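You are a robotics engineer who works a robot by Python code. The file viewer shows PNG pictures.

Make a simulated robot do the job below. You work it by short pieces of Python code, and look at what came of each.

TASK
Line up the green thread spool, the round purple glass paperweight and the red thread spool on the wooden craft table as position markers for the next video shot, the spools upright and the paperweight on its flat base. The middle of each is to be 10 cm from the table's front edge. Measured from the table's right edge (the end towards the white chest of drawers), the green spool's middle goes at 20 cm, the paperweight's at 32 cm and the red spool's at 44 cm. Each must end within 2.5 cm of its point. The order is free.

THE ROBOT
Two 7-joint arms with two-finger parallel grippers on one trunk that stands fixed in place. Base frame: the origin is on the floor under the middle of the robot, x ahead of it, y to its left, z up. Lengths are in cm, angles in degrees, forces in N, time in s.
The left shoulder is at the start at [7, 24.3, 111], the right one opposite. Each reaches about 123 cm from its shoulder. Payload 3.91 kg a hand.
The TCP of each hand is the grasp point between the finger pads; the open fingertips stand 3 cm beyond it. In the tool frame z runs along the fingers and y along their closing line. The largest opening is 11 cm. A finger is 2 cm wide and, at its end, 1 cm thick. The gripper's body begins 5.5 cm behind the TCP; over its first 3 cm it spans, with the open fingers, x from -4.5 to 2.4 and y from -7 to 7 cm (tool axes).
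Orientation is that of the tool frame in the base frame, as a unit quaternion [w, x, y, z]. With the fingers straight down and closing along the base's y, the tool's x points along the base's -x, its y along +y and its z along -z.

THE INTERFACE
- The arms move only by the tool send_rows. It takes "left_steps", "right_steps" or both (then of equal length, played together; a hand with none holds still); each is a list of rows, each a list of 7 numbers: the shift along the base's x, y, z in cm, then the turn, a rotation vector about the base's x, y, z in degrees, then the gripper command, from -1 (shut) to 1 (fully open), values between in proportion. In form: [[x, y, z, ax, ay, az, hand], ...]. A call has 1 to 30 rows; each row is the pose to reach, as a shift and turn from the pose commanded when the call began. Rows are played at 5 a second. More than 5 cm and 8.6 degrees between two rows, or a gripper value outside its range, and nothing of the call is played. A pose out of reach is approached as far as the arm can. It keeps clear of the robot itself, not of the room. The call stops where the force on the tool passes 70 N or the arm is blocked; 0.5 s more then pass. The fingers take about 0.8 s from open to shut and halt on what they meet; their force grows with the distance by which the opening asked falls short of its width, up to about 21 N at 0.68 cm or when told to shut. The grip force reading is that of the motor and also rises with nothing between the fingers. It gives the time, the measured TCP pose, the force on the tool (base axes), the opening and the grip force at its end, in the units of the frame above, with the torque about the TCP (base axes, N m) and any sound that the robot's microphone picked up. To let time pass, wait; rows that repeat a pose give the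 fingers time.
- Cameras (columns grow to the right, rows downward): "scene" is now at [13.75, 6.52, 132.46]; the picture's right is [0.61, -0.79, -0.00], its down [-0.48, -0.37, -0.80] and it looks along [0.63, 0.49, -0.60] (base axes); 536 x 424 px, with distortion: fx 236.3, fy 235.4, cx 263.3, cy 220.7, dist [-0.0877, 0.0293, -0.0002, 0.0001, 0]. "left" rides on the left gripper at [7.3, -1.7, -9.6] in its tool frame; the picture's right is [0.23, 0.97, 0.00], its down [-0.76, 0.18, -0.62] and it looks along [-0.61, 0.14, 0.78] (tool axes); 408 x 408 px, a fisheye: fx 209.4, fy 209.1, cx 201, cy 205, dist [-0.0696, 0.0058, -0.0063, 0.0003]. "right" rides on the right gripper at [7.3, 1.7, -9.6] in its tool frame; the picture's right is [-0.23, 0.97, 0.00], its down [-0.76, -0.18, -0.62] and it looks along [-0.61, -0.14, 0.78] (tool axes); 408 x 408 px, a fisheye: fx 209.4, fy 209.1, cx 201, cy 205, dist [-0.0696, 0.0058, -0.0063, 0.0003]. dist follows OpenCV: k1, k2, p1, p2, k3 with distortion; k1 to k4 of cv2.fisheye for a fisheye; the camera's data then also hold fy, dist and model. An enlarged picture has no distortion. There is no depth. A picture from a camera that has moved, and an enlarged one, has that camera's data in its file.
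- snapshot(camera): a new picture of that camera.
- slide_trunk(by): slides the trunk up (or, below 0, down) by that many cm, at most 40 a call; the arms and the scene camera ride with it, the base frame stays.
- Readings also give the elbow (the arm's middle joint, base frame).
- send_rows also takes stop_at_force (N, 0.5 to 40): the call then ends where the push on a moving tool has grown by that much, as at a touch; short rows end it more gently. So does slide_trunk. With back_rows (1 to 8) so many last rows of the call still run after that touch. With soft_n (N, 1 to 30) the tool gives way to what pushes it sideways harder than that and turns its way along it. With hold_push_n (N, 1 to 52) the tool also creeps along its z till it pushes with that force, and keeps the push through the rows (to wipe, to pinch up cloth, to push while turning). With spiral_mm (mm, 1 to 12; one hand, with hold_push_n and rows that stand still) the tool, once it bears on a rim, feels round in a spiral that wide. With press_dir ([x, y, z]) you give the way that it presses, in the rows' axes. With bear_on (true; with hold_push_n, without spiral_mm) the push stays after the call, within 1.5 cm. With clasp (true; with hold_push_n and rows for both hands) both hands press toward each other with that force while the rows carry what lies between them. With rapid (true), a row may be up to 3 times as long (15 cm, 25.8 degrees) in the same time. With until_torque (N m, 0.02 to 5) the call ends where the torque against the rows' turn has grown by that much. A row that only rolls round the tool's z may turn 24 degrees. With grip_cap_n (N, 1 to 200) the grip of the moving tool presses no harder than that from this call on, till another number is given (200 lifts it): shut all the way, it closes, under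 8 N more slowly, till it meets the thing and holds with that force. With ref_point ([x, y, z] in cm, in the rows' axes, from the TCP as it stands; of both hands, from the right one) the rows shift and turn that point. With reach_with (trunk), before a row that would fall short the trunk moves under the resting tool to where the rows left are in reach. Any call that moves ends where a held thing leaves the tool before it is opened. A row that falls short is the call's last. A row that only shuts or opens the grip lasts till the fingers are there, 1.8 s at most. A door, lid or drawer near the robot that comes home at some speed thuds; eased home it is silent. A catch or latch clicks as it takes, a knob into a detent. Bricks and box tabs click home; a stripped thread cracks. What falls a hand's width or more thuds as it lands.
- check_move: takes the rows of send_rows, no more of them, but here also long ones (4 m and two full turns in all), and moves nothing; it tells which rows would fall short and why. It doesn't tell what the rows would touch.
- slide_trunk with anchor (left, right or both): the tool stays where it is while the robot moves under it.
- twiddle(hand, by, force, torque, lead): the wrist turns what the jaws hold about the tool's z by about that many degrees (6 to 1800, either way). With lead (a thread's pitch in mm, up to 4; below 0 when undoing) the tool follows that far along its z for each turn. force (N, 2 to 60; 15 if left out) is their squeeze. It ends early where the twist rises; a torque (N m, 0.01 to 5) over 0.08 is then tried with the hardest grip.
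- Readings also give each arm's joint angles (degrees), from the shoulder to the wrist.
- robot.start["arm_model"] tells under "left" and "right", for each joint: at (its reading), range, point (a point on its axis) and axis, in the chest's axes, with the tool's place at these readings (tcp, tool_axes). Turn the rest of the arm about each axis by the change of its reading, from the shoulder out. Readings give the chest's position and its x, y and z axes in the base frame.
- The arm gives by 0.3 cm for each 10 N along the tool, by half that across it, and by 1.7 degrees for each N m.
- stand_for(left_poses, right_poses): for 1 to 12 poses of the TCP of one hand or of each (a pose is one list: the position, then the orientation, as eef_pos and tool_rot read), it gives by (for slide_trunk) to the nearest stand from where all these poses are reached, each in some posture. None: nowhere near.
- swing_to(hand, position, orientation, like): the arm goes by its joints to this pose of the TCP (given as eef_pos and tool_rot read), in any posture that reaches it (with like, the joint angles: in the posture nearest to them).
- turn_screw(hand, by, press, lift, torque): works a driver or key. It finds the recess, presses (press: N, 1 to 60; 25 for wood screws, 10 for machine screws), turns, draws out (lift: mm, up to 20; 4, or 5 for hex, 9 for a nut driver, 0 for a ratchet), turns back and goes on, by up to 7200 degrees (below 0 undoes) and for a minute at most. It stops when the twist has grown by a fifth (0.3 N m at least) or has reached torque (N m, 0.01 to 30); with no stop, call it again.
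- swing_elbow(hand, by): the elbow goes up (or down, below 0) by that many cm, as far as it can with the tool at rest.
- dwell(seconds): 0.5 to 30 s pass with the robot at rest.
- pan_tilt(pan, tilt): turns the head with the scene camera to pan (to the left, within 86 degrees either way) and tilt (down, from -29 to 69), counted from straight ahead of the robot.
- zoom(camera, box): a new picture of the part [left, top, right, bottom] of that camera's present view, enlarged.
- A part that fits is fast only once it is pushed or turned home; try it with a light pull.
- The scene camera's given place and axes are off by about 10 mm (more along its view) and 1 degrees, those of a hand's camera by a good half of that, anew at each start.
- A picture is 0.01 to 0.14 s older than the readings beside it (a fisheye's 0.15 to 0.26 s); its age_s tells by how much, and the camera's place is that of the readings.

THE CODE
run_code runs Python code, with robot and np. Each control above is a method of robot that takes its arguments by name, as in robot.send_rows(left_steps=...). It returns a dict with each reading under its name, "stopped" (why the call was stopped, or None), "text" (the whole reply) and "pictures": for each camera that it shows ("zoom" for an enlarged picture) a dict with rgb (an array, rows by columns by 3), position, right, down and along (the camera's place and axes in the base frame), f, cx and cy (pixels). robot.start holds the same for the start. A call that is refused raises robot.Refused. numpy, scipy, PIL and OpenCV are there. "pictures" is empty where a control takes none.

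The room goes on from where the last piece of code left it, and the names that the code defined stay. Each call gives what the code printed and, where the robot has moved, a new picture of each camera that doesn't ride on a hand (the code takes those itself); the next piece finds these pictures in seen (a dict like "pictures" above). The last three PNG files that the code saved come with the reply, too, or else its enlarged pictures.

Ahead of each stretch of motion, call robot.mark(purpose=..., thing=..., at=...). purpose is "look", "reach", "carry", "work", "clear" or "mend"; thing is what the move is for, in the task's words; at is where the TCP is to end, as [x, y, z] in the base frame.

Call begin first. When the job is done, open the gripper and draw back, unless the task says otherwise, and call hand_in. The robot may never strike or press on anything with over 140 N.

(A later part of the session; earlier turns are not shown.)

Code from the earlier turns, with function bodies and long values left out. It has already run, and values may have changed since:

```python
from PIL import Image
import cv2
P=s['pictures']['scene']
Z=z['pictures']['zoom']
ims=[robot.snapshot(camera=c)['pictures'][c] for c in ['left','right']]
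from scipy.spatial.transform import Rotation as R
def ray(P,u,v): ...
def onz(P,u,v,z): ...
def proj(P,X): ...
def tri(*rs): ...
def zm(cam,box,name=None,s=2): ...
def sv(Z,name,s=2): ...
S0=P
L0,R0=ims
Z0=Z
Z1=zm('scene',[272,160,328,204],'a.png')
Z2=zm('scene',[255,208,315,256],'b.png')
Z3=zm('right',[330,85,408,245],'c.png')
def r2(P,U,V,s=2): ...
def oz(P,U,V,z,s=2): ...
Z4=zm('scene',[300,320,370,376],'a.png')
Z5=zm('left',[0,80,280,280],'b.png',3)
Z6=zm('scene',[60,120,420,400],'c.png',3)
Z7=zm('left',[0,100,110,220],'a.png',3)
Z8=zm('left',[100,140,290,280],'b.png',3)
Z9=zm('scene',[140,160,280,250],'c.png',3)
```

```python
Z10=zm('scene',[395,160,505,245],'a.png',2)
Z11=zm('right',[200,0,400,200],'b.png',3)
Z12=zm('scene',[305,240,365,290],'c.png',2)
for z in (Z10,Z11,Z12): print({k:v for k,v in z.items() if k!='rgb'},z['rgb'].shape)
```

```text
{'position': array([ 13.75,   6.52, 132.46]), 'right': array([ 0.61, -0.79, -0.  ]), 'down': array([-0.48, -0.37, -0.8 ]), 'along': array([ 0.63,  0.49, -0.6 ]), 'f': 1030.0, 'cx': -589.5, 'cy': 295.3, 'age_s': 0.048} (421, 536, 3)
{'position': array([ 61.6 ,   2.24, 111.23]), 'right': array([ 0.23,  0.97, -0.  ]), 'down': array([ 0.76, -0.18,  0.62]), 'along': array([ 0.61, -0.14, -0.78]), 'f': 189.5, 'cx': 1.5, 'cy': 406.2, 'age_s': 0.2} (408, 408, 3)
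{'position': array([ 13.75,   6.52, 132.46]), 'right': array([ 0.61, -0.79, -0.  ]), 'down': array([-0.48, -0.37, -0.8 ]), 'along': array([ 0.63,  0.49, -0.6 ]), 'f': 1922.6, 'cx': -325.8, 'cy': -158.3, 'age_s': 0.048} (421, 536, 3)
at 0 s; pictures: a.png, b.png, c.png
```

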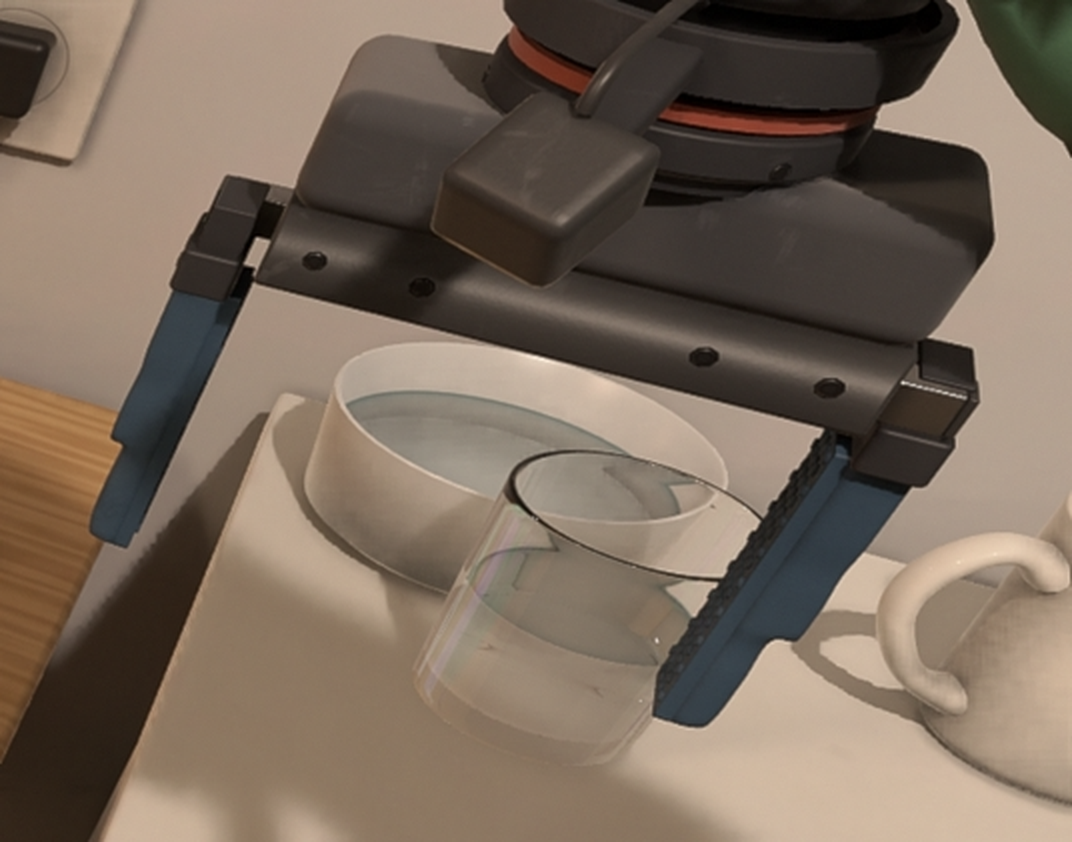

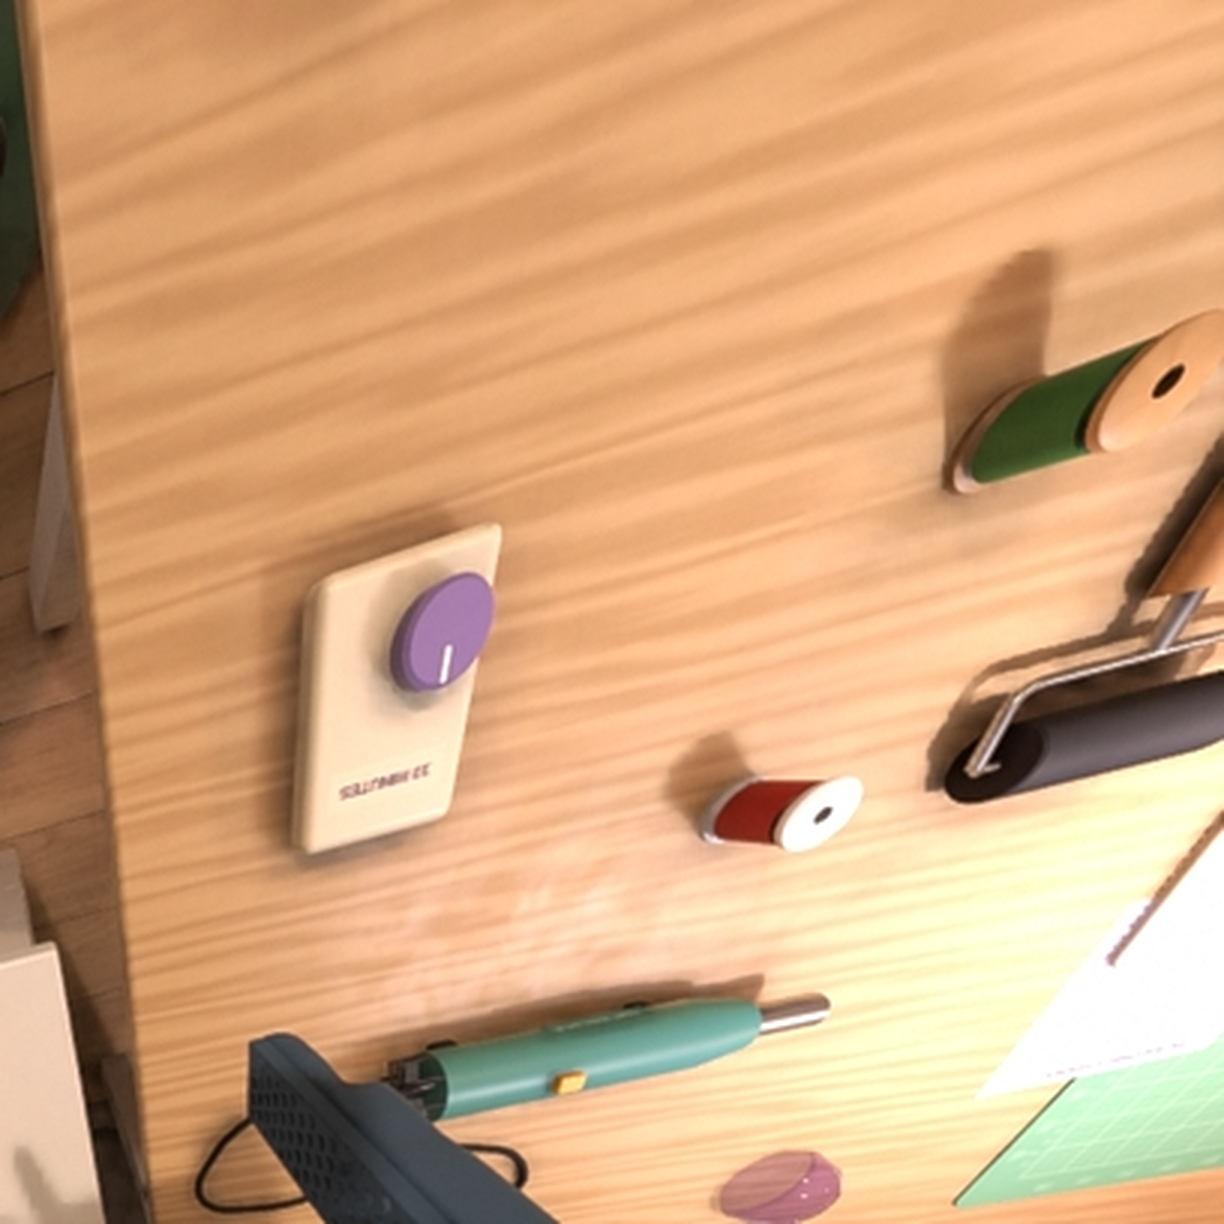

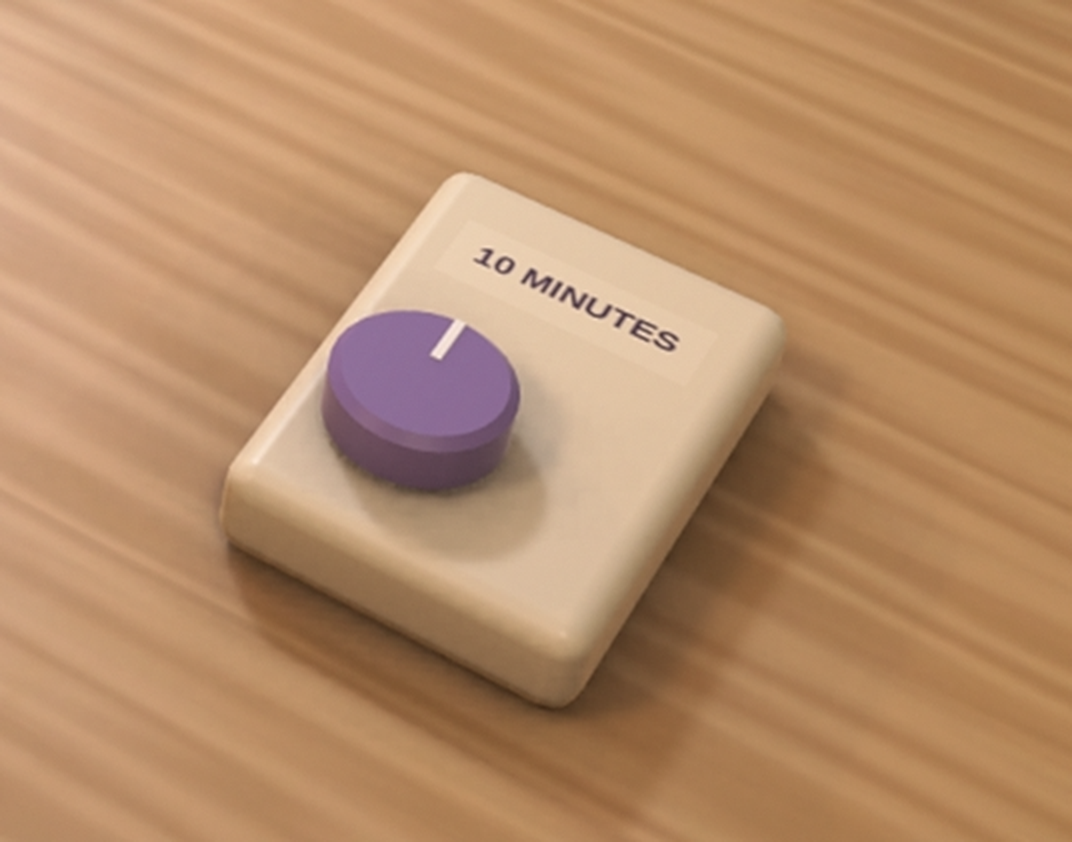

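```python
from scipy.optimize import least_squares
def Rq(q): return R.from_quat([q[1],q[2],q[3],q[0]])
def qof(r):
    q=r.as_quat();return [q[3],q[0],q[1],q[2]]
st=robot.start
TL=(np.array(st['left_eef_pos']),Rq(st['left_tool_rot']));TR=(np.array(st['right_eef_pos']),Rq(st['right_tool_rot']))
for z in (S0,Z0,Z1,Z2,Z4,Z6,Z9,Z10,Z12): z['cam']=0
for z in (L0,Z5,Z7,Z8): z['cam']=1
for z in (R0,Z3,Z11): z['cam']=2
obs={'green':[(Z2,260,453,2),(Z11,1168,380,3)],'red':[(Z2,733,235,2),(Z11,823,816,3)],
'k1':[(Z12,437,357,2),(Z11,448,646,3),(Z7,468,1124,3)],'k2':[(Z12,459,321,2),(Z11,443,682,3)],
'glue':[(Z9,1045,572,3),(Z8,549,903,3)],'rj':[(Z2,135,165,2),(Z8,254,795,3),(Z11,1160,648,3)],
'he':[(Z9,1205,948,3),(Z8,265,579,3)],'grid':[(Z9,547,907,3),(Z8,931,417,3)],'rh':[(Z9,966,547,3),(Z8,822,905,3)],
'ps':[(Z9,648,806,3),(Z8,908,569,3)],'pc':[(Z9,1559,415,3),(Z11,975,1098,3)],'hs':[(Z0,357,134,1),(Z11,570,1081,3)],'ls':[(Z1,630,297,2),(Z3,556,724,2)]}
onT={'grid':.2,'rh':.45,'ps':.25,'pc':.1}
fing=[(Z8,187,270,3,TL,1,-1),(Z8,190,420,3,TL,-1,-1),(Z8,1138,481,3,TL,1,1),(Z8,1068,600,3,TL,-1,1),(Z9,181,579,3,TL,1,1),(Z9,246,547,3,TL,-1,1),
(Z11,250,1042,3,TR,1,1),(Z11,249,1118,3,TR,-1,1),(Z10,654,714,2,TR,1,-1),(Z10,127,547,2,TR,1,1)]
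front=[(Z4,0,160,2),(Z4,530,550,2),(Z6,180,312,3),(Z8,1224,192,3),(Z8,620,45,3),(Z7,0,610,3),(Z7,1224,925,3)]
rightE=[(Z4,832,0,2),(Z4,580,530,2),(Z10,90,560,2),(Z7,0,693,3),(Z7,432,1224,3),(Z11,32,0,3),(Z11,155,1224,3)]
def corr(P,c):
    c=c[P['cam']];B=np.array([P['right'],P['down'],P['along']]).T
    Q=dict(P);Q['position']=P['position']+B@c[:3];B2=B@R.from_rotvec(np.radians(c[3:])).as_matrix()
    Q['right'],Q['down'],Q['along']=B2.T;return Q
def ang(Q,U,V,s,X):
    o,d=r2(Q,U,V,s);e=(X-o)/np.linalg.norm(X-o);return np.degrees(e-d)
extra=[]
def fit():
    names=list(obs)
    x0=np.concatenate([np.zeros(18),[77,37,8,0,1,5.5,3]]+[tri(*[r2(*o) for o in obs[n]])[0] for n in names])
    def res(x,show=False):
        c=x[:18].reshape(3,6);zt,ex,ey,th,fw,fg,fz=x[18:25];X=dict(zip(names,x[25:].reshape(-1,3)))
        r=[c[0]/[.6,.6,1,.6,.6,.6],c[1]/[.35,.35,.6,.35,.35,.35],c[2]/[.35,.35,.6,.35,.35,.35],[(fw-1)/.15,(fg-5.5)/.1,(fz-3)/.15]]
        for n in names:
            e=[ang(corr(p,c),U,V,s,X[n])/.1 for p,U,V,s in obs[n]];r+=e
            if show: print(n,X[n],np.array([np.linalg.norm(k) for k in e]))
            if n in onT: r.append([(X[n][2]-zt-onT[n])/.12])
        for p,U,V,s,T,a,b in fing:
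            r.append(ang(corr(p,c),U,V,s,T[0]+T[1].apply([a*fw,b*fg,fz]))/(.15 if p['cam']==0 else .4))
            if show: print('f',r[-1])
        n1=np.array([np.cos(np.radians(th)),np.sin(np.radians(th))]);n2=np.array([-n1[1],n1[0]])
        for L,n in ((front,n1),(rightE,n2)):
            e=np.array([(oz(corr(p,c),U,V,zt-.15,s)[:2]-[ex,ey])@n for p,U,V,s in L]);r.append(e/.3)
            if show: print('edge',e)
        for f in extra: r.append(f(zt,X))
        return np.concatenate(r)
    so=least_squares(res,x0,loss='soft_l1',f_scale=2);res(so.x,True)
    sd=np.sqrt(np.diag(np.linalg.inv(so.jac.T@so.jac)))
    print(so.x[:18].reshape(3,6),so.x[18:25],sd[18:31])
    return so.x[:18].reshape(3,6),so.x[18:25],dict(zip(names,so.x[25:].reshape(-1,3)))
C,G,X=fit()
```

```text
green [61.45 42.21 79.21] [0.26 0.17]
red [72.76 38.49 79.26] [0.29 0.17]
k1 [62.56 20.65 78.54] [0.37 0.16 0.52]
k2 [63.69 20.72 78.52] [0.08 0.04]
glue [65.08 63.52 83.28] [0.28 0.12]
rj [70.12 52.1  76.62] [0.44 0.57 0.44]
he [59.53 52.1  76.11] [0.02 0.01]
grid [48.67 72.08 75.24] [0.48 0.19]
rh [72.83 76.49 75.52] [0.1  0.06]
ps [54.41 73.52 75.33] [0.71 0.31]
pc [95.89 63.88 75.17] [0.3 0.3]
hs [84.06 31.07 80.18] [0.45 0.23]
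ls [107.95  54.74  78.19] [0.16 0.11]
f [0.15 0.11 0.04]
f [0.31 0.08 0.19]
f [-0.37  0.02 -0.18]
f [-0.15 -0.   -0.11]
f [ 0.04 -0.02 -0.02]
f [ 0.22 -0.1  -0.  ]
f [ 0.15 -0.12  0.03]
f [-0.25 -0.22 -0.23]
f [-0.11  0.12 -0.22]
f [-0.03 -0.16 -0.04]
edge [ 0.1  -0.18  0.32 -0.21  0.09  0.12 -0.23]
edge [-0.15 -0.17  0.24  0.1   0.   -0.08  0.07]
[[-0.26  0.95  0.2  -0.88 -0.68  0.71]
 [ 0.03 -0.39  0.89  0.71 -0.22 -0.42]
 [-0.19  0.31  0.14 -0.11 -0.13  0.78]] [75.06 39.99  7.34 -0.31  0.97  5.58  2.91] [0.32 0.24 0.2  0.22 0.05 0.07 0.15 0.24 0.24 0.34 0.26 0.24 0.34]
at 0 s; pictures: none, as the robot has not moved
```

```python
zt=G[0]
c1=corr(Z1,C)
for uv in [(403,538),(643,541),(523,481),(525,598)]: print(oz(c1,*uv,zt))
for uv in [(452,290),(922,300),(690,402),(650,178)]: print('lamp base',oz(c1,*uv,zt+2))
c2=corr(Z2,C)
for uv in [(189,461),(334,461)]: print('g',oz(c2,*uv,zt+4))
for uv in [(665,243),(803,243)]: print('r',oz(c2,*uv,zt+4))
print(oz(c2,262,660,zt),oz(c2,720,435,zt))
Z13=zm('scene',[240,30,340,110],'a.png',2);Z13['cam']=0
Z14=zm('right',[355,170,408,300],'b.png',3);Z14['cam']=2
Z15=zm('right',[370,182,402,214],'c.png',2);Z15['cam']=2
```

```text
[98.74 55.68 75.06]
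[102.12  50.73  75.06]
[103.01  54.73  75.06]
[97.99 51.7  75.06]
lamp base [107.63  59.83  77.06]
lamp base [114.32  49.47  77.06]
lamp base [105.82  51.67  77.06]
lamp base [116.6   58.9   77.06]
g [60.62 43.32 79.06]
g [62.29 41.07 79.06]
r [71.87 39.55 79.06]
r [73.54 37.26 79.06]
[60.35 41.38 75.06] [71.48 37.68 75.06]
at 0 s; pictures: a.png, b.png, c.png
```

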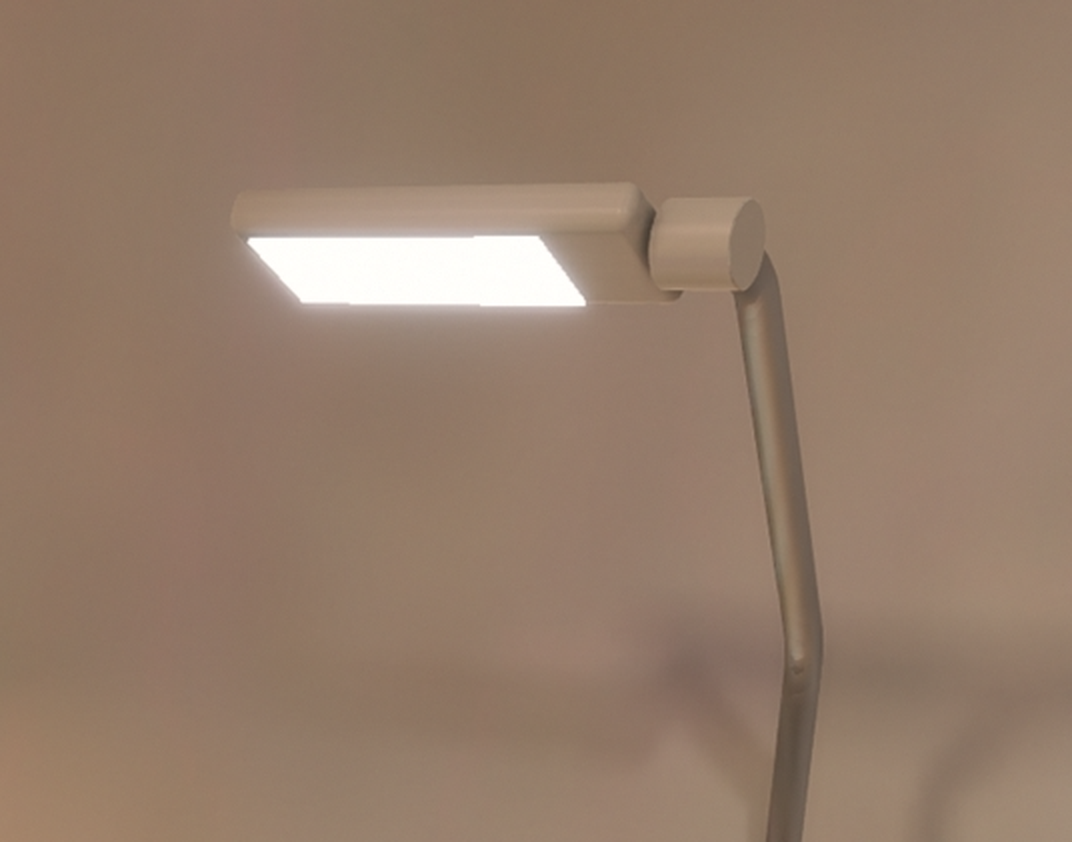

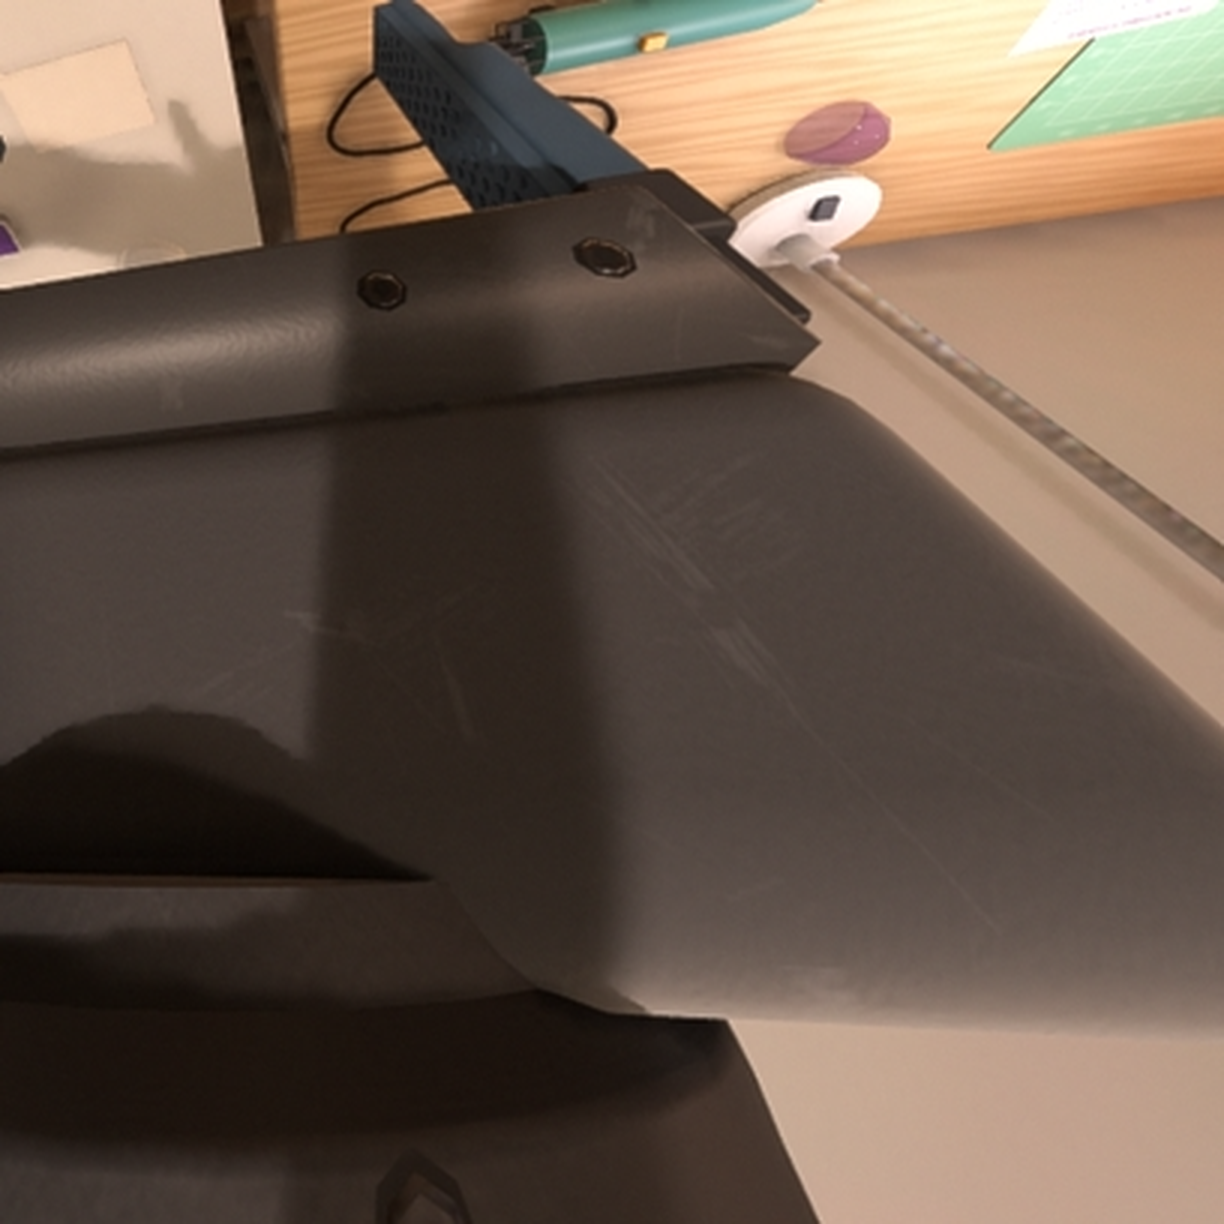

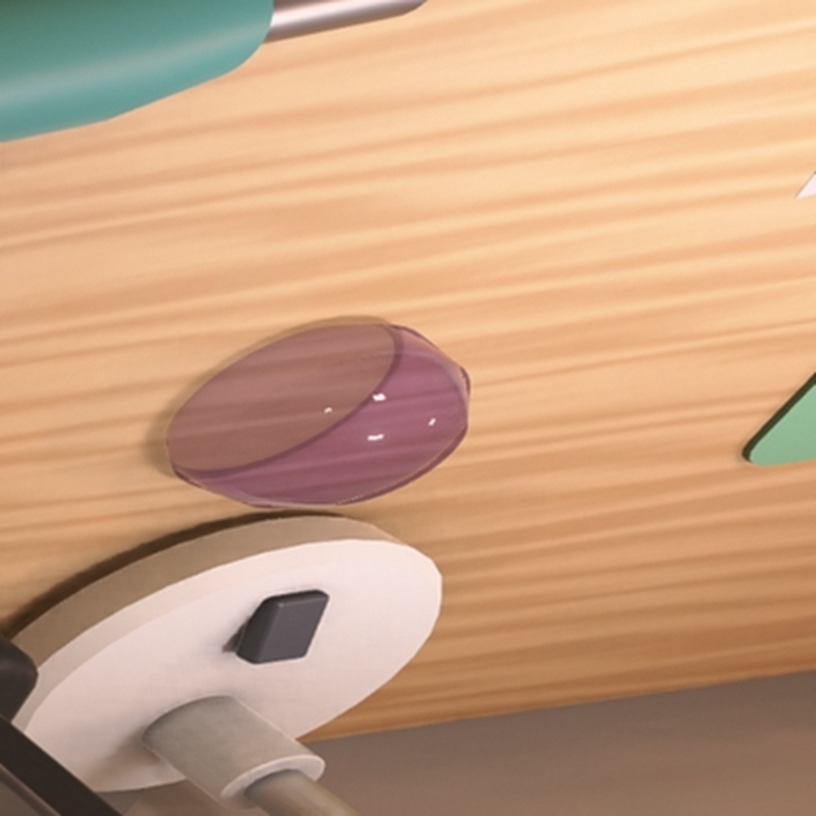

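```python
c13=corr(Z13,C)
for uv in [(800,660),(705,245),(250,240),(585,303),(300,302)]:
    o,d=r2(c13,*uv)
    print(uv,[o+d*(x-o[0])/d[0] for x in (70,90,112)])
print('post',oz(c1,728,240,zt+2.3))
c15=corr(Z15,C)
pts=np.array([oz(c15,*uv,zt)[:2] for uv in [(168,450),(205,472),(300,440),(370,392),(397,345),(350,320),(270,342),(200,390)]])
def circ(p):
    s=np.linalg.lstsq(np.c_[2*p,np.ones(len(p))],(p**2).sum(1),rcond=None)[0];return s[:2],np.sqrt(s[2]+s[:2]@s[:2])
print(circ(pts))
print(robot.start['arm_model']['left'])
p0=TL[0]
for tgt,rv in [([61.45,42.2,79],[0,0,0]),([50,27.3,79],[0,0,0]),([100.4,53.2,78.2],[0,0,0]),([100.4,53.2,86],[0,0,0]),([100.4,53.2,78.2],[0,-10,0])]:
    print(tgt,rv,robot.check_move(left_steps=[list(np.array(tgt)-p0)+rv+[1]])['text'])
```

```text
(800, 660) [array([ 70.  ,  34.06, 122.01]), array([ 90.  ,  43.78, 118.64]), array([112.  ,  54.48, 114.93])]
(705, 245) [array([ 70.  ,  37.59, 130.12]), array([ 90.  ,  48.55, 129.6 ]), array([112.  ,  60.62, 129.03])]
(250, 240) [array([ 70.  ,  50.79, 130.25]), array([ 90.  ,  66.41, 129.77]), array([112.  ,  83.6 , 129.26])]
(585, 303) [array([ 70.  ,  40.69, 129.01]), array([ 90.  ,  52.75, 128.11]), array([112.  ,  66.01, 127.11])]
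(300, 302) [array([ 70.  ,  49.2 , 128.96]), array([ 90.  ,  64.26, 128.04]), array([112.  ,  80.82, 127.02])]
post [113.92  55.04  77.36]
(array([100.75,  53.73]), np.float64(2.8309844610813424))
{'at': [-40.78, 66.57, 62.75, 132.03, 89.02, -115.76, 22.89], 'range': [[-66.0, 170.0], [-23.0, 147.0], [-147.0, 147.0], [2.0, 144.0], [-164.0, 164.0], [-115.0, 115.0], [-172.0, 172.0]], 'point': [[6.27, 15.18, 0.17], [6.27, 23.85, 0.2], [2.08, 38.75, -4.66], [-4.42, 74.83, -14.78], [10.22, 72.6, -7.73], [38.2, 60.6, 7.28], [38.27, 60.64, 1.78]], 'axis': [[0.0, -1.0, -0.0036], [0.7615, 0.0024, -0.6481], [0.2577, -0.9186, 0.2994], [0.4047, -0.1788, -0.8968], [-0.8243, 0.3533, -0.4424], [-0.389, -0.9212, -0.0109], [-0.0123, -0.0067, 0.9999]], 'slides': [False, False, False, False, False, False, False], 'tcp': [38.44, 60.73, -11.71], 'tool_axes': [[-0.9999, 0.0002, -0.0123], [0.0001, 1.0, 0.0067], [0.0123, 0.0067, -0.9999]]}
[61.45, 42.2, 79] [0, 0, 0] every row is in reach
[50, 27.3, 79] [0, 0, 0] every row is in reach
[100.4, 53.2, 78.2] [0, 0, 0] left hand would fall short: row 1 (row 1: joint 1, 2 at its end (1 is at the shoulder); short by 7.6 cm and 0.0 degrees; another posture of the arm reaches the last pose; with reach_with the robot looks for a place from which the rows are in reach)
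[100.4, 53.2, 86] [0, 0, 0] left hand would fall short: row 1 (row 1: joint 1, 2 at its end (1 is at the shoulder); short by 4.0 cm and 0.0 degrees; another posture of the arm reaches the last pose; with reach_with the robot looks for a place from which the rows are in reach)
[100.4, 53.2, 78.2] [0, -10, 0] left hand would fall short: row 1 (row 1: joint 1, 2 at its end (1 is at the shoulder); short by 5.0 cm and 1.0 degrees; another posture of the arm reaches the last pose; with reach_with the robot looks for a place from which the rows are in reach)
at 0 s; pictures: scene
```

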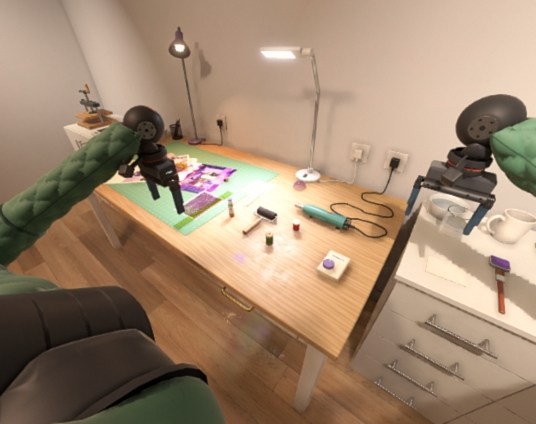

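```python
def chk(pts):
    rows=[list(np.array(p[:3],float)-p0)+(list(p[3:]) if len(p)>3 else [0,0,0])+[1] for p in pts]
    r=robot.check_move(left_steps=rows);print(r['text']);return r
seq=[[61.45,42.2,88],[61.45,42.2,79],[58,38,83],[50,27.3,79],[50,27.3,86],[72.8,38.5,86],[72.8,38.5,79],[72.8,38.5,85],[50,51.3,85],[50,51.3,79],[50,51.3,88]]
r=chk(seq+[[100.4,53.2,88],[100.4,53.2,78.2]]);print(r.keys())
chk(seq[:5]+[[100.4,53.2,88],[100.4,53.2,78.2]])
chk(seq+[[100.4,53.2,88,0,-15,0],[100.4,53.2,78.2,0,-15,0]])
chk(seq+[[100.4,53.2,88,0,-25,0],[100.4,53.2,78.2,0,-25,0]])
print(robot.stand_for(left_poses=[p+[0,0,1,0] for p in seq+[[100.4,53.2,78.2]]])['text'])
AM=robot.start['arm_model']['left']
def fk(q,chest=None):
    pts=np.array(AM['point']+[AM['tcp']],float);ax=np.array(AM['axis'],float);T=np.array(AM['tool_axes'],float)
    for i in range(7):
        r=R.from_rotvec(ax[i]/np.linalg.norm(ax[i])*np.radians(q[i]-AM['at'][i]))
        pts[i+1:]=pts[i]+r.apply(pts[i+1:]-pts[i]);T=r.apply(T)
        if i<6: ax[i+1:]=r.apply(ax[i+1:])
    return pts+np.array([.8,.42,111] if chest is None else chest),T
lo,hi=np.array(AM['range']).T
rng=np.random.default_rng(0)
for cz in (111,100):
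  sols=[]
  for k in range(25):
    def f(q):
        p,T=fk(q,[.8,.42,cz]);return np.r_[p[-1]-[100.4,53.2,78.2],20*(T-np.diag([-1,1,-1])).ravel()]
    s=least_squares(f,rng.uniform(lo,hi),bounds=(lo,hi),max_nfev=60)
    if s.cost<.01: sols.append(np.r_[s.x,fk(s.x,[.8,.42,cz])[0][3]])
  print(cz);print(np.array(sorted(sols,key=lambda a:a[0])).round())
```

```text
left hand would fall short: row 12, 13 (row 12: joint 1, 2 at its end (1 is at the shoulder); short by 3.6 cm and 0.0 degrees; another posture of the arm reaches the last pose; with reach_with the robot looks for a place from which the rows are in reach)
dict_keys(['stopped', 'text', 'left hand would fall short', 'pictures'])
left hand would fall short: row 6, 7 (row 6: joint 1, 2 at its end (1 is at the shoulder); short by 3.7 cm and 0.0 degrees; another posture of the arm reaches the last pose; with reach_with the robot looks for a place from which the rows are in reach)
left hand would fall short: row 13 (row 13: joint 1, 2 at its end (1 is at the shoulder); short by 7.1 cm and 0.0 degrees; another posture of the arm reaches the last pose; with reach_with the robot looks for a place from which the rows are in reach)
left hand would fall short: row 13 (row 13: joint 1, 2 at its end (1 is at the shoulder); short by 3.1 cm and 0.0 degrees; another posture of the arm reaches the last pose; with reach_with the robot looks for a place from which the rows are in reach)
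by: 0.0
111
[[  58.   21.   -6.   46. -163.  105.  170.   52.   43.   88.]
 [  62.   30.  -32.   46.   43. -100.   -1.   51.   50.   92.]
 [  68.   36.  -55.   46.   62.  -93.    4.   50.   53.   96.]
 [  77.   39.  -79.   46.   81.  -85.    7.   51.   55.  102.]
 [  83.   -5.   96.   46.   91.   81.  139.   61.   23.  105.]
 [  93.   -2.  121.   46. -114.  -71.  -39.   61.   26.  112.]
 [  94.   -1.  126.   46. -120.  -69.  -38.   61.   27.  114.]
 [  95.   -0.  127.   46. -121.  -69.  -38.   61.   27.  114.]
 [  99.   32. -142.   46.  132.  -65.    0.   54.   51.  116.]
 [  99.    5.  144.   46.   40.   63.  148.   61.   31.  117.]
 [ 100.    5.  147.   46.   37.   62.  149.   60.   31.  118.]]
100
[[  63.   21.   -6.   49. -164.  113.  170.   54.   44.   81.]
 [  63.   21.   -6.   49. -164.  113.  170.   54.   44.   81.]
 [  63.   22.   -8.   49. -162.  113.  171.   54.   44.   81.]
 [  67.    6.   31.   49.  151.  111.  151.   58.   32.   82.]
 [  74.   37.  -56.   49.   64. -100.    6.   51.   55.   90.]
 [  77.   39.  -64.   49.   71.  -97.    7.   51.   56.   92.]
 [  81.   -5.   75.   49.  106.   95.  138.   61.   23.   93.]
 [  88.   41.  -90.   49.  -90.   88. -172.   50.   57.   99.]
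 [  89.   -6.   94.   49.   88.   87.  137.   61.   22.  100.]
 [  92.   40. -101.   49.  -82.   84. -172.   51.   56.  102.]
 [  97.   39. -113.   49.  107.  -80.    7.   51.   56.  105.]
 [  97.   39. -114.   49.  107.  -80.    7.   51.   56.  105.]
 [ 107.    3.  142.   49.   39.   68.  147.   59.   29.  113.]
 [ 107.    3.  142.   49.   39.   68.  147.   59.   29.  113.]
 [ 108.   32. -147.   49.  135.  -69.    0.   53.   51.  112.]]
at 0 s; pictures: scene
```

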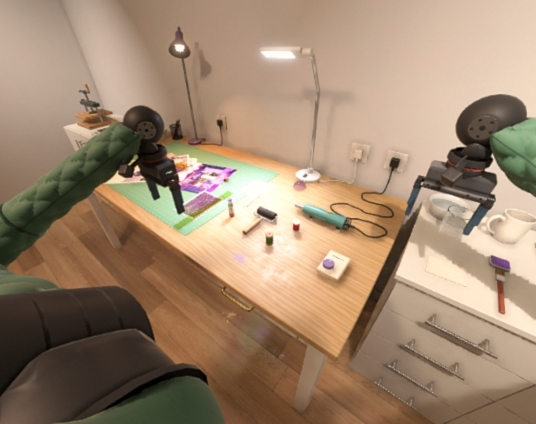

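```python
def ik(pos,ez,q0,Rm=np.diag([-1.,1,-1])):
    def f(q):
        p,T=fk(q);return np.r_[p[-1]-pos,20*(T-Rm).ravel(),.1*(p[3][2]-ez)]
    s=least_squares(f,np.clip(q0,lo+1,hi-1),bounds=(lo,hi));return s.x,s.cost
qs=np.array(AM['at'])
for ez in (92,96,100):
    q,c=ik(np.array([60,42.5,89]),ez,np.array([40,60,-20,115,85,-105,30]))
    print(ez,q,c)
    for t in np.linspace(0,1,7):
        p,T=fk(qs+(q-qs)*t);print('  ',p[-1],p[3],T[2])
```

```text
92 [  31.58   64.19  -24.61  123.26   76.67 -109.68   43.36] 2.514333406080203e-07
   [39.24 61.15 99.29] [-3.62 75.25 96.22] [ 0.01  0.01 -1.  ]
   [42.72 59.02 96.16] [ 0.07 74.92 93.21] [ 0.01 -0.04 -1.  ]
   [46.44 56.18 93.61] [ 4.33 74.5  91.02] [ 0.01 -0.08 -1.  ]
   [50.2  52.84 91.68] [ 8.98 74.01 89.75] [ 0.   -0.09 -1.  ]
   [53.8  49.24 90.34] [13.81 73.47 89.49] [-0.   -0.08 -1.  ]
   [57.09 45.69 89.48] [18.6  72.91 90.25] [-0.   -0.05 -1.  ]
   [60.  42.5 89. ] [23.13 72.35 92.  ] [-0.  0. -1.]
96 [  37.24   68.35  -32.77  123.26   79.33 -104.7    44.47] 2.5143334060767993e-07
   [39.24 61.15 99.29] [-3.62 75.25 96.22] [ 0.01  0.01 -1.  ]
   [43.31 58.37 96.19] [ 0.68 75.12 93.57] [ 0.02 -0.05 -1.  ]
   [47.38 55.02 93.8 ] [ 5.36 74.91 91.97] [ 0.01 -0.09 -1.  ]
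   [51.2  51.41 92.03] [10.16 74.65 91.46] [ 0.01 -0.1  -1.  ]
   [54.62 47.88 90.74] [14.83 74.37 92.02] [ 0.   -0.09 -1.  ]
   [57.55 44.8  89.78] [19.13 74.09 93.58] [-0.   -0.05 -1.  ]
   [60.  42.5 89. ] [22.85 73.84 96.  ] [-0.  0. -1.]
100 [ 45.61  71.98 -43.54 123.27  81.77 -99.83  45.3 ] 2.514333406090397e-07
   [39.24 61.15 99.29] [-3.62 75.25 96.22] [ 0.01  0.01 -1.  ]
   [43.95 57.63 96.18] [ 1.4  75.29 93.8 ] [ 0.02 -0.06 -1.  ]
   [48.38 53.66 93.93] [ 6.6  75.23 92.75] [ 0.02 -0.1  -1.  ]
   [52.27 49.72 92.31] [11.62 75.13 93.03] [ 0.01 -0.11 -0.99]
   [55.48 46.28 91.08] [16.14 75.02 94.48] [ 0.01 -0.09 -1.  ]
   [58.04 43.77 90.02] [19.9  74.95 96.89] [ 0.   -0.05 -1.  ]
   [60.  42.5 89. ] [ 22.72  74.94 100.  ] [-0.  0. -1.]
at 0 s; pictures: none, as the robot has not moved
```

```python
q,c=ik(np.array([61.3,42.2,87]),95,np.array([40,60,-20,115,85,-105,30]))
robot.mark(purpose='reach',thing='green thread spool',at=[61.45,42.2,78.8])
r=robot.swing_to(hand='left',position=[61.3,42.2,87],orientation=[0,0,1,0],like=list(q))
print(r['text'])
L1=robot.snapshot(camera='left')['pictures']['left'];L1['cam']=1
u=proj(corr(L1,C),X['green'])
A1=zm('left',[u[0]-45,u[1]-50,u[0]+45,u[1]+40],'a.png');A1['cam']=1
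print(proj(corr(A1,C),X['green'])*2+.5)
A2=zm('left',[10,20,398,290],'b.png',3);A2['cam']=1
u=proj(S0,[61.3,42.2,85])
A3=zm('scene',[u[0]-45,u[1]-35,u[0]+45,u[1]+35],'c.png');A3['cam']=0
```

```text
time_s: 6.5
left_eef_pos: [61.32, 42.24, 87.07]
left_tool_rot: [-0.001, 0.0, 1.0, 0.001]
left_wrist_force: [-0.4, 0.5, -0.2]
left_moment: [0.03, -0.02, 0.0]
left_finger_gap: 11.01
left_gripper_force: 0.1
left_joint angles: [37.7, 67.4, -33.8, 122.8, 77.6, -104.4, 44.4]
left_elbow: [23.38, 73.31, 95.14]
right_eef_pos: [68.93, 0.7, 101.72]
right_tool_rot: [-0.001, 0.0, 1.0, 0.0]
right_wrist_force: [0.3, -1.0, 0.7]
right_moment: [0.01, 0.02, -0.01]
right_finger_gap: 11.0
right_gripper_force: 0.0
right_joint angles: [75.6, 24.3, -61.1, 109.1, 83.8, -115.5, 79.9]
right_elbow: [56.32, -43.74, 100.07]
trunk travel left (down, up): [-55.5, 38.5]
chest position: [1.0, 0.3, 110.94]
chest axes: [[1.0, 0.0, -0.0087], [0.0, 1.0, -0.0029], [0.0087, 0.0029, 1.0]]
head pan, tilt: [37.5, 36.6]
[405.1 495.1]
at 6 s; pictures: scene, a.png, b.png, c.png
```

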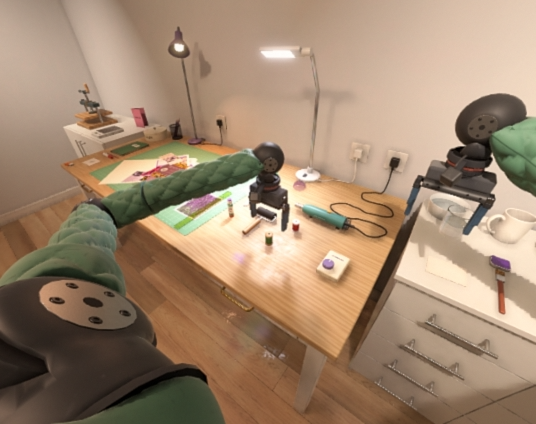

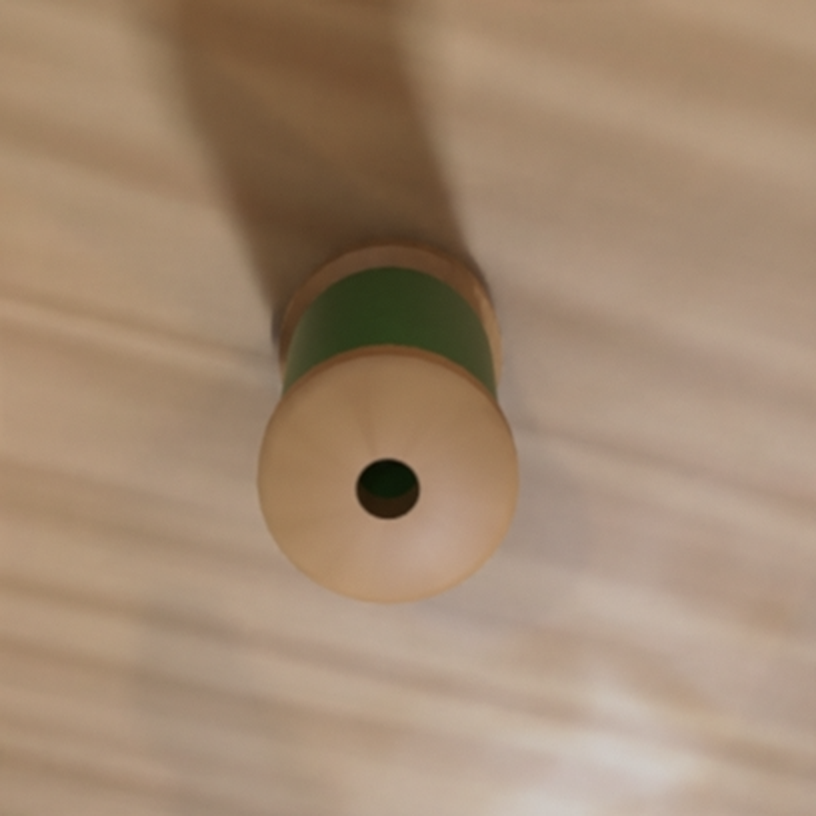

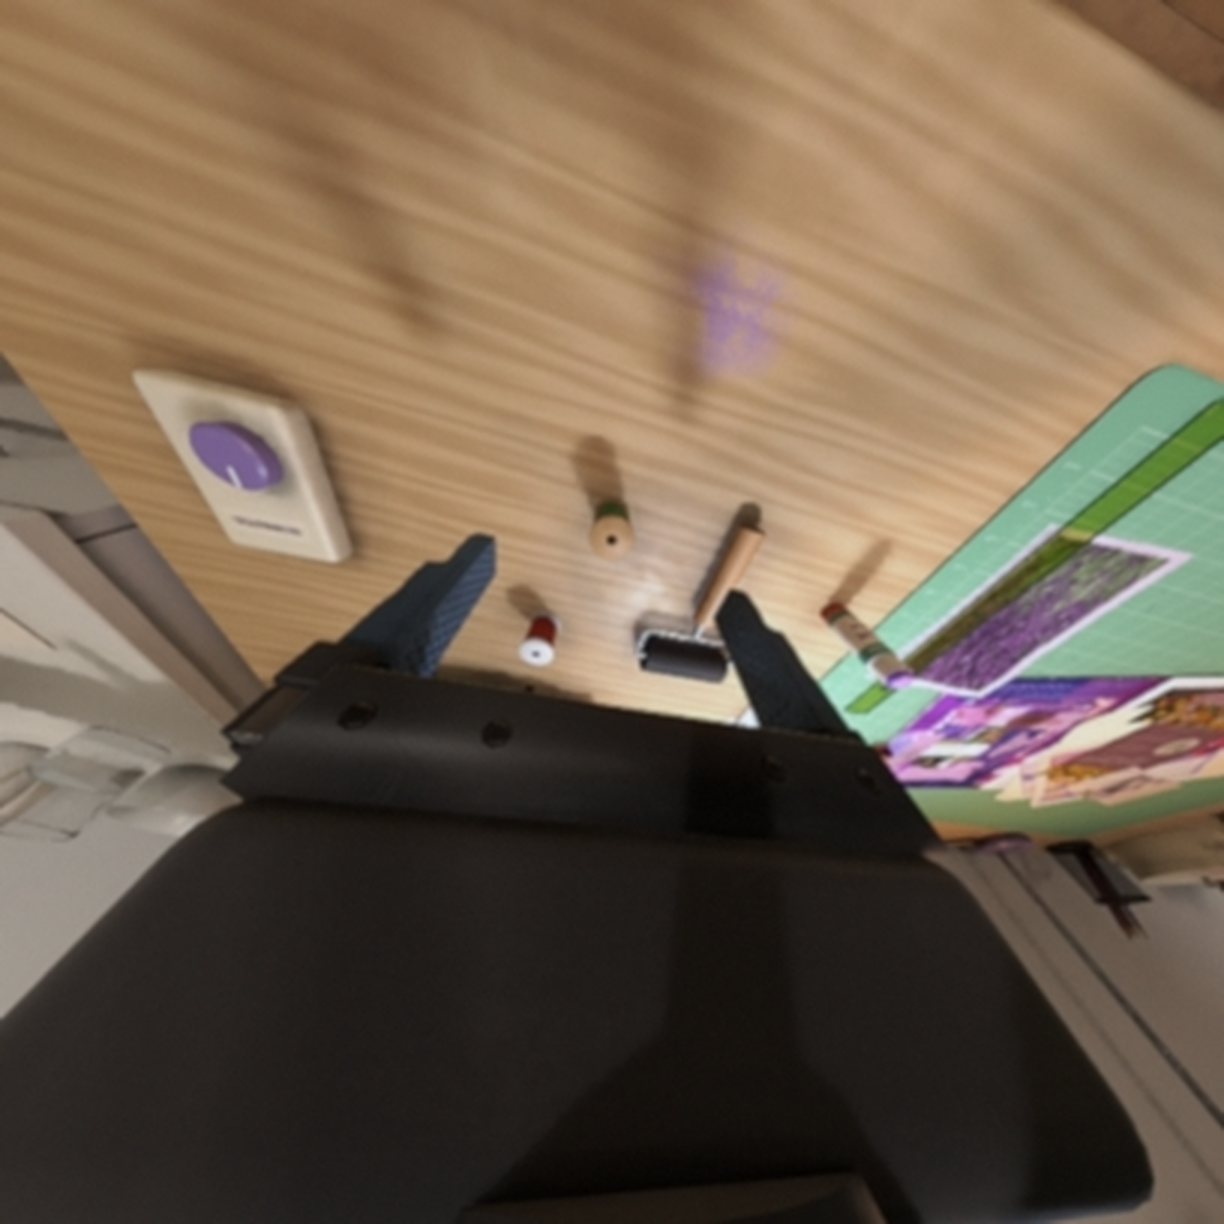

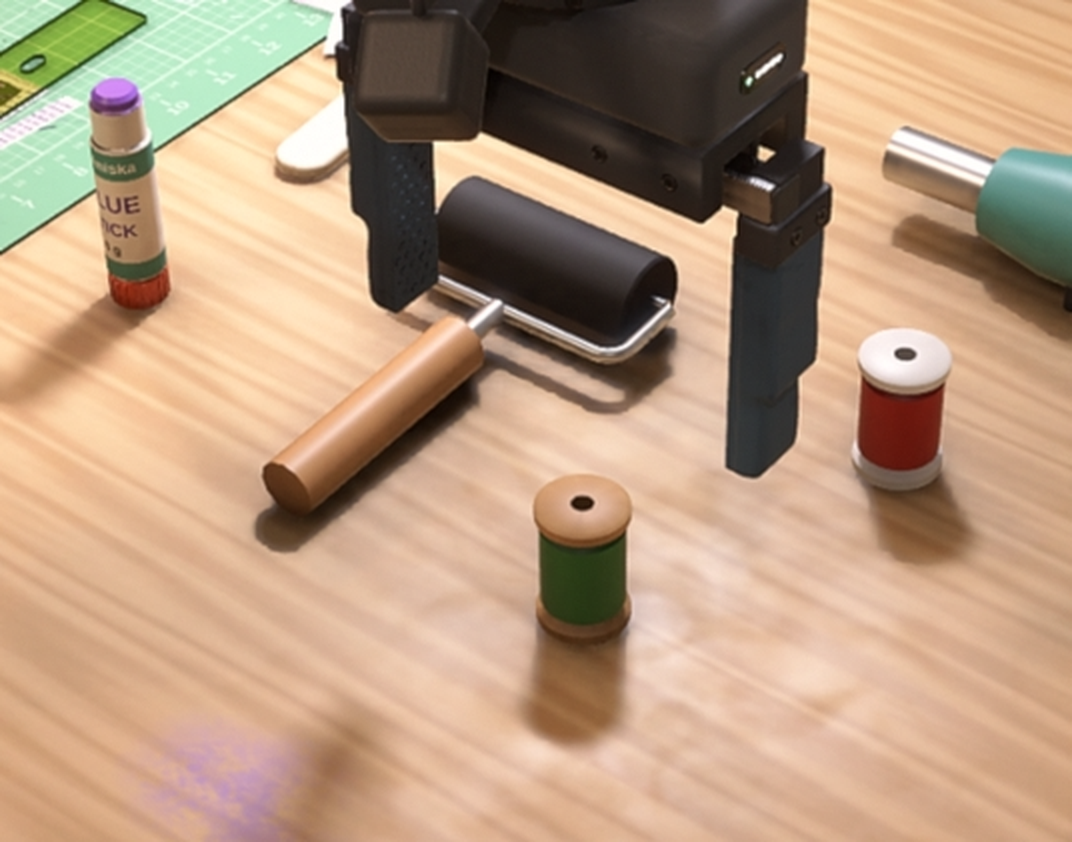

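```python
T1=(np.array(r['left_eef_pos']),Rq(r['left_tool_rot']))
obs['green']+=[(A1,388,489,2),(A3,582,503,2)]
obs['red']+=[(A2,536,654,3),(A3,904,353,2)]
obs['k1']+=[(A2,230,467,3)];obs['glue']+=[(A2,904,681,3),(A3,114,91,2)];obs['rj']+=[(A2,697,638,3)];obs['grid']+=[(A2,1146,427,3)];obs['ps']+=[(A2,1053,524,3)]
fing+=[(A3,396,312,2,T1,1,1),(A3,438,283,2,T1,-1,1),(A3,726,466,2,T1,1,-1)]
front+=[(A2,1045,0,3),(A2,1224,122,3)];rightE+=[(A2,0,352,3),(A2,265,690,3)]
C,G,X=fit()
p0=np.array([61.3,42.2,87])
chk([[61.4,42.1,78.8],[58,38,83],[50,27.3,79],[50,27.3,86],[70,38,90],[100.4,53.2,88],[100.4,53.2,78.2],[100.4,53.2,87],[50,39.3,87],[50,39.3,78.2],[50,39.3,86],[72.8,38.5,86],[72.8,38.5,79],[72.8,38.5,85],[50,51.3,85],[50,51.3,79],[50,51.3,92]]);
```

```text
green [61.37 42.04 79.27] [0.44 1.04 0.48 0.55]
red [72.47 38.19 79.31] [0.37 1.21 0.66 0.66]
k1 [62.39 20.56 78.53] [0.8  0.46 0.94 0.55]
k2 [63.53 20.61 78.56] [0.07 0.04]
glue [65.1  63.5  83.09] [0.02 0.74 0.41 0.33]
rj [69.99 52.03 76.48] [0.51 1.23 0.6  0.4 ]
he [59.5  52.06 75.97] [0.15 0.07]
grid [48.64 72.12 75.17] [0.82 0.25 0.45]
rh [72.79 76.44 75.38] [0.26 0.09]
ps [54.44 73.56 75.17] [0.69 0.13 0.24]
pc [95.62 63.58 75.05] [0.17 0.17]
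hs [83.87 30.91 80.14] [0.35 0.18]
ls [107.66  54.47  78.03] [0.2  0.13]
f [ 0.03 -0.04  0.03]
f [ 0.21 -0.05  0.16]
f [-0.52 -0.34 -0.47]
f [-0.27 -0.28 -0.36]
f [-0.24  0.02 -0.13]
f [-0.05 -0.03 -0.09]
f [ 0.42 -0.05  0.19]
f [-0.08 -0.13 -0.09]
f [-0.02  0.59 -0.24]
f [0.01 0.3  0.01]
f [0.07 0.07 0.13]
f [0.46 0.15 0.6 ]
f [0.13 0.08 0.18]
edge [ 0.12 -0.15  0.26 -0.27  0.02  0.01 -0.3   0.09  0.2 ]
edge [-0.11 -0.13  0.29  0.    0.13 -0.04  0.14  0.02 -0.3 ]
[[-0.2   0.69  0.17 -1.14 -0.69  0.83]
 [ 0.06 -0.31  0.89  0.95 -0.26 -0.31]
 [-0.2   0.35  0.04  0.06 -0.32  0.63]] [74.94 39.94  7.22 -0.39  0.97  5.58  2.93] [0.21 0.2  0.18 0.21 0.04 0.06 0.14 0.12 0.07 0.23 0.15 0.07 0.22]
every row is in reach
at 6 s; pictures: scene
```

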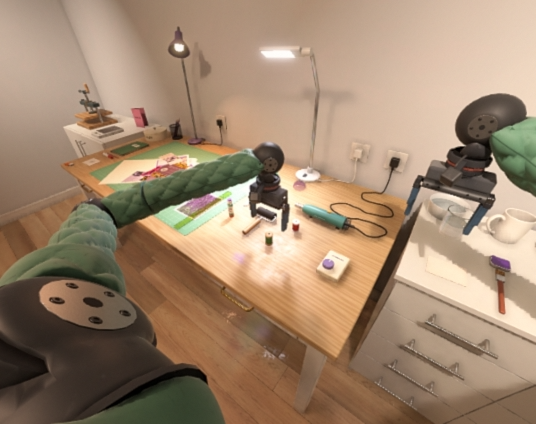

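```python
from scipy.ndimage import gaussian_filter1d
cmd=np.array([61.3,42.2,87.]);gcmd=1.
def gap(w): return w/5.5-1
def path(wps,step=4.,rnd=1.5,acc=1.2,last=.5):
    W=np.array([cmd]+[np.array(w,float) for w in wps]);s=np.r_[0,np.cumsum(np.linalg.norm(np.diff(W,axis=0),axis=1))]
    t=np.linspace(0,s[-1],int(s[-1]/.05)+2);D=np.array([np.interp(t,s,W[:,i]) for i in range(3)]).T
    if len(wps)>1:
        n=len(D)-1;E=np.vstack([2*D[0]-D[:0:-1],D,2*D[-1]-D[-2::-1]]);D=gaussian_filter1d(E,rnd/.05,axis=0)[n:2*n+1]
    t=np.r_[0,np.cumsum(np.linalg.norm(np.diff(D,axis=0),axis=1))];L=t[-1]
    v=np.minimum(step,np.minimum(np.sqrt(.3+2*acc*t),np.sqrt(.02+2*last*(L-t))))
    T=np.r_[0,np.cumsum(np.diff(t)/((v[1:]+v[:-1])/2))];n=int(np.ceil(T[-1]))
    k=np.linspace(0,T[-1],n+1)[1:]
    return np.array([np.interp(k,T,D[:,i]) for i in range(3)]).T
def show(r): print({k:r[k] for k in ['stopped','time_s','left_eef_pos','left_tool_rot','left_wrist_force','left_finger_gap','left_gripper_force','left_joint angles','left_elbow']},[l for l in r['text'].split('\n') if 'sound' in l or 'short' in l])
def play(pts,g=None,**kw):
    global cmd,gcmd
    if g is None: g=gcmd
    gs=np.broadcast_to(g,len(pts))
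    r=robot.send_rows(left_steps=[[float(a) for a in p-cmd]+[0,0,0,float(h)] for p,h in zip(pts,gs)],**kw)
    cmd=np.array(r['left_eef_pos']) if r['stopped'] else np.array(pts[-1]);gcmd=gs[-1];show(r);return r
pts=path([[61.37,42.04,78.7]])
r=play(pts,np.interp(range(len(pts)),[-1,3],[1,gap(5.5)]))
if not r['stopped']:
    r=play([cmd],-1,grip_cap_n=12)
    zm('left',[110,110,310,290],'a.png');zm('scene',[235,205,305,260],'b.png')
```

```text
{'stopped': None, 'time_s': 8.3, 'left_eef_pos': [61.21, 42.04, 78.98], 'left_tool_rot': [0.002, 0.002, 1.0, -0.002], 'left_wrist_force': [1.0, -2.3, 5.4], 'left_finger_gap': 5.53, 'left_gripper_force': 1.3, 'left_joint angles': [31.7, 67.0, -36.4, 121.3, 71.7, -97.3, 42.8], 'left_elbow': [21.51, 73.4, 92.84]} []
{'stopped': None, 'time_s': 10.5, 'left_eef_pos': [61.18, 42.04, 78.93], 'left_tool_rot': [0.0, 0.0, 1.0, -0.003], 'left_wrist_force': [-1.4, -0.9, 4.1], 'left_finger_gap': 2.65, 'left_gripper_force': 12.5, 'left_joint angles': [31.8, 66.9, -36.5, 121.3, 71.6, -97.5, 43.1], 'left_elbow': [21.84, 73.08, 92.65]} []
at 11 s; pictures: scene, a.png, b.png
```

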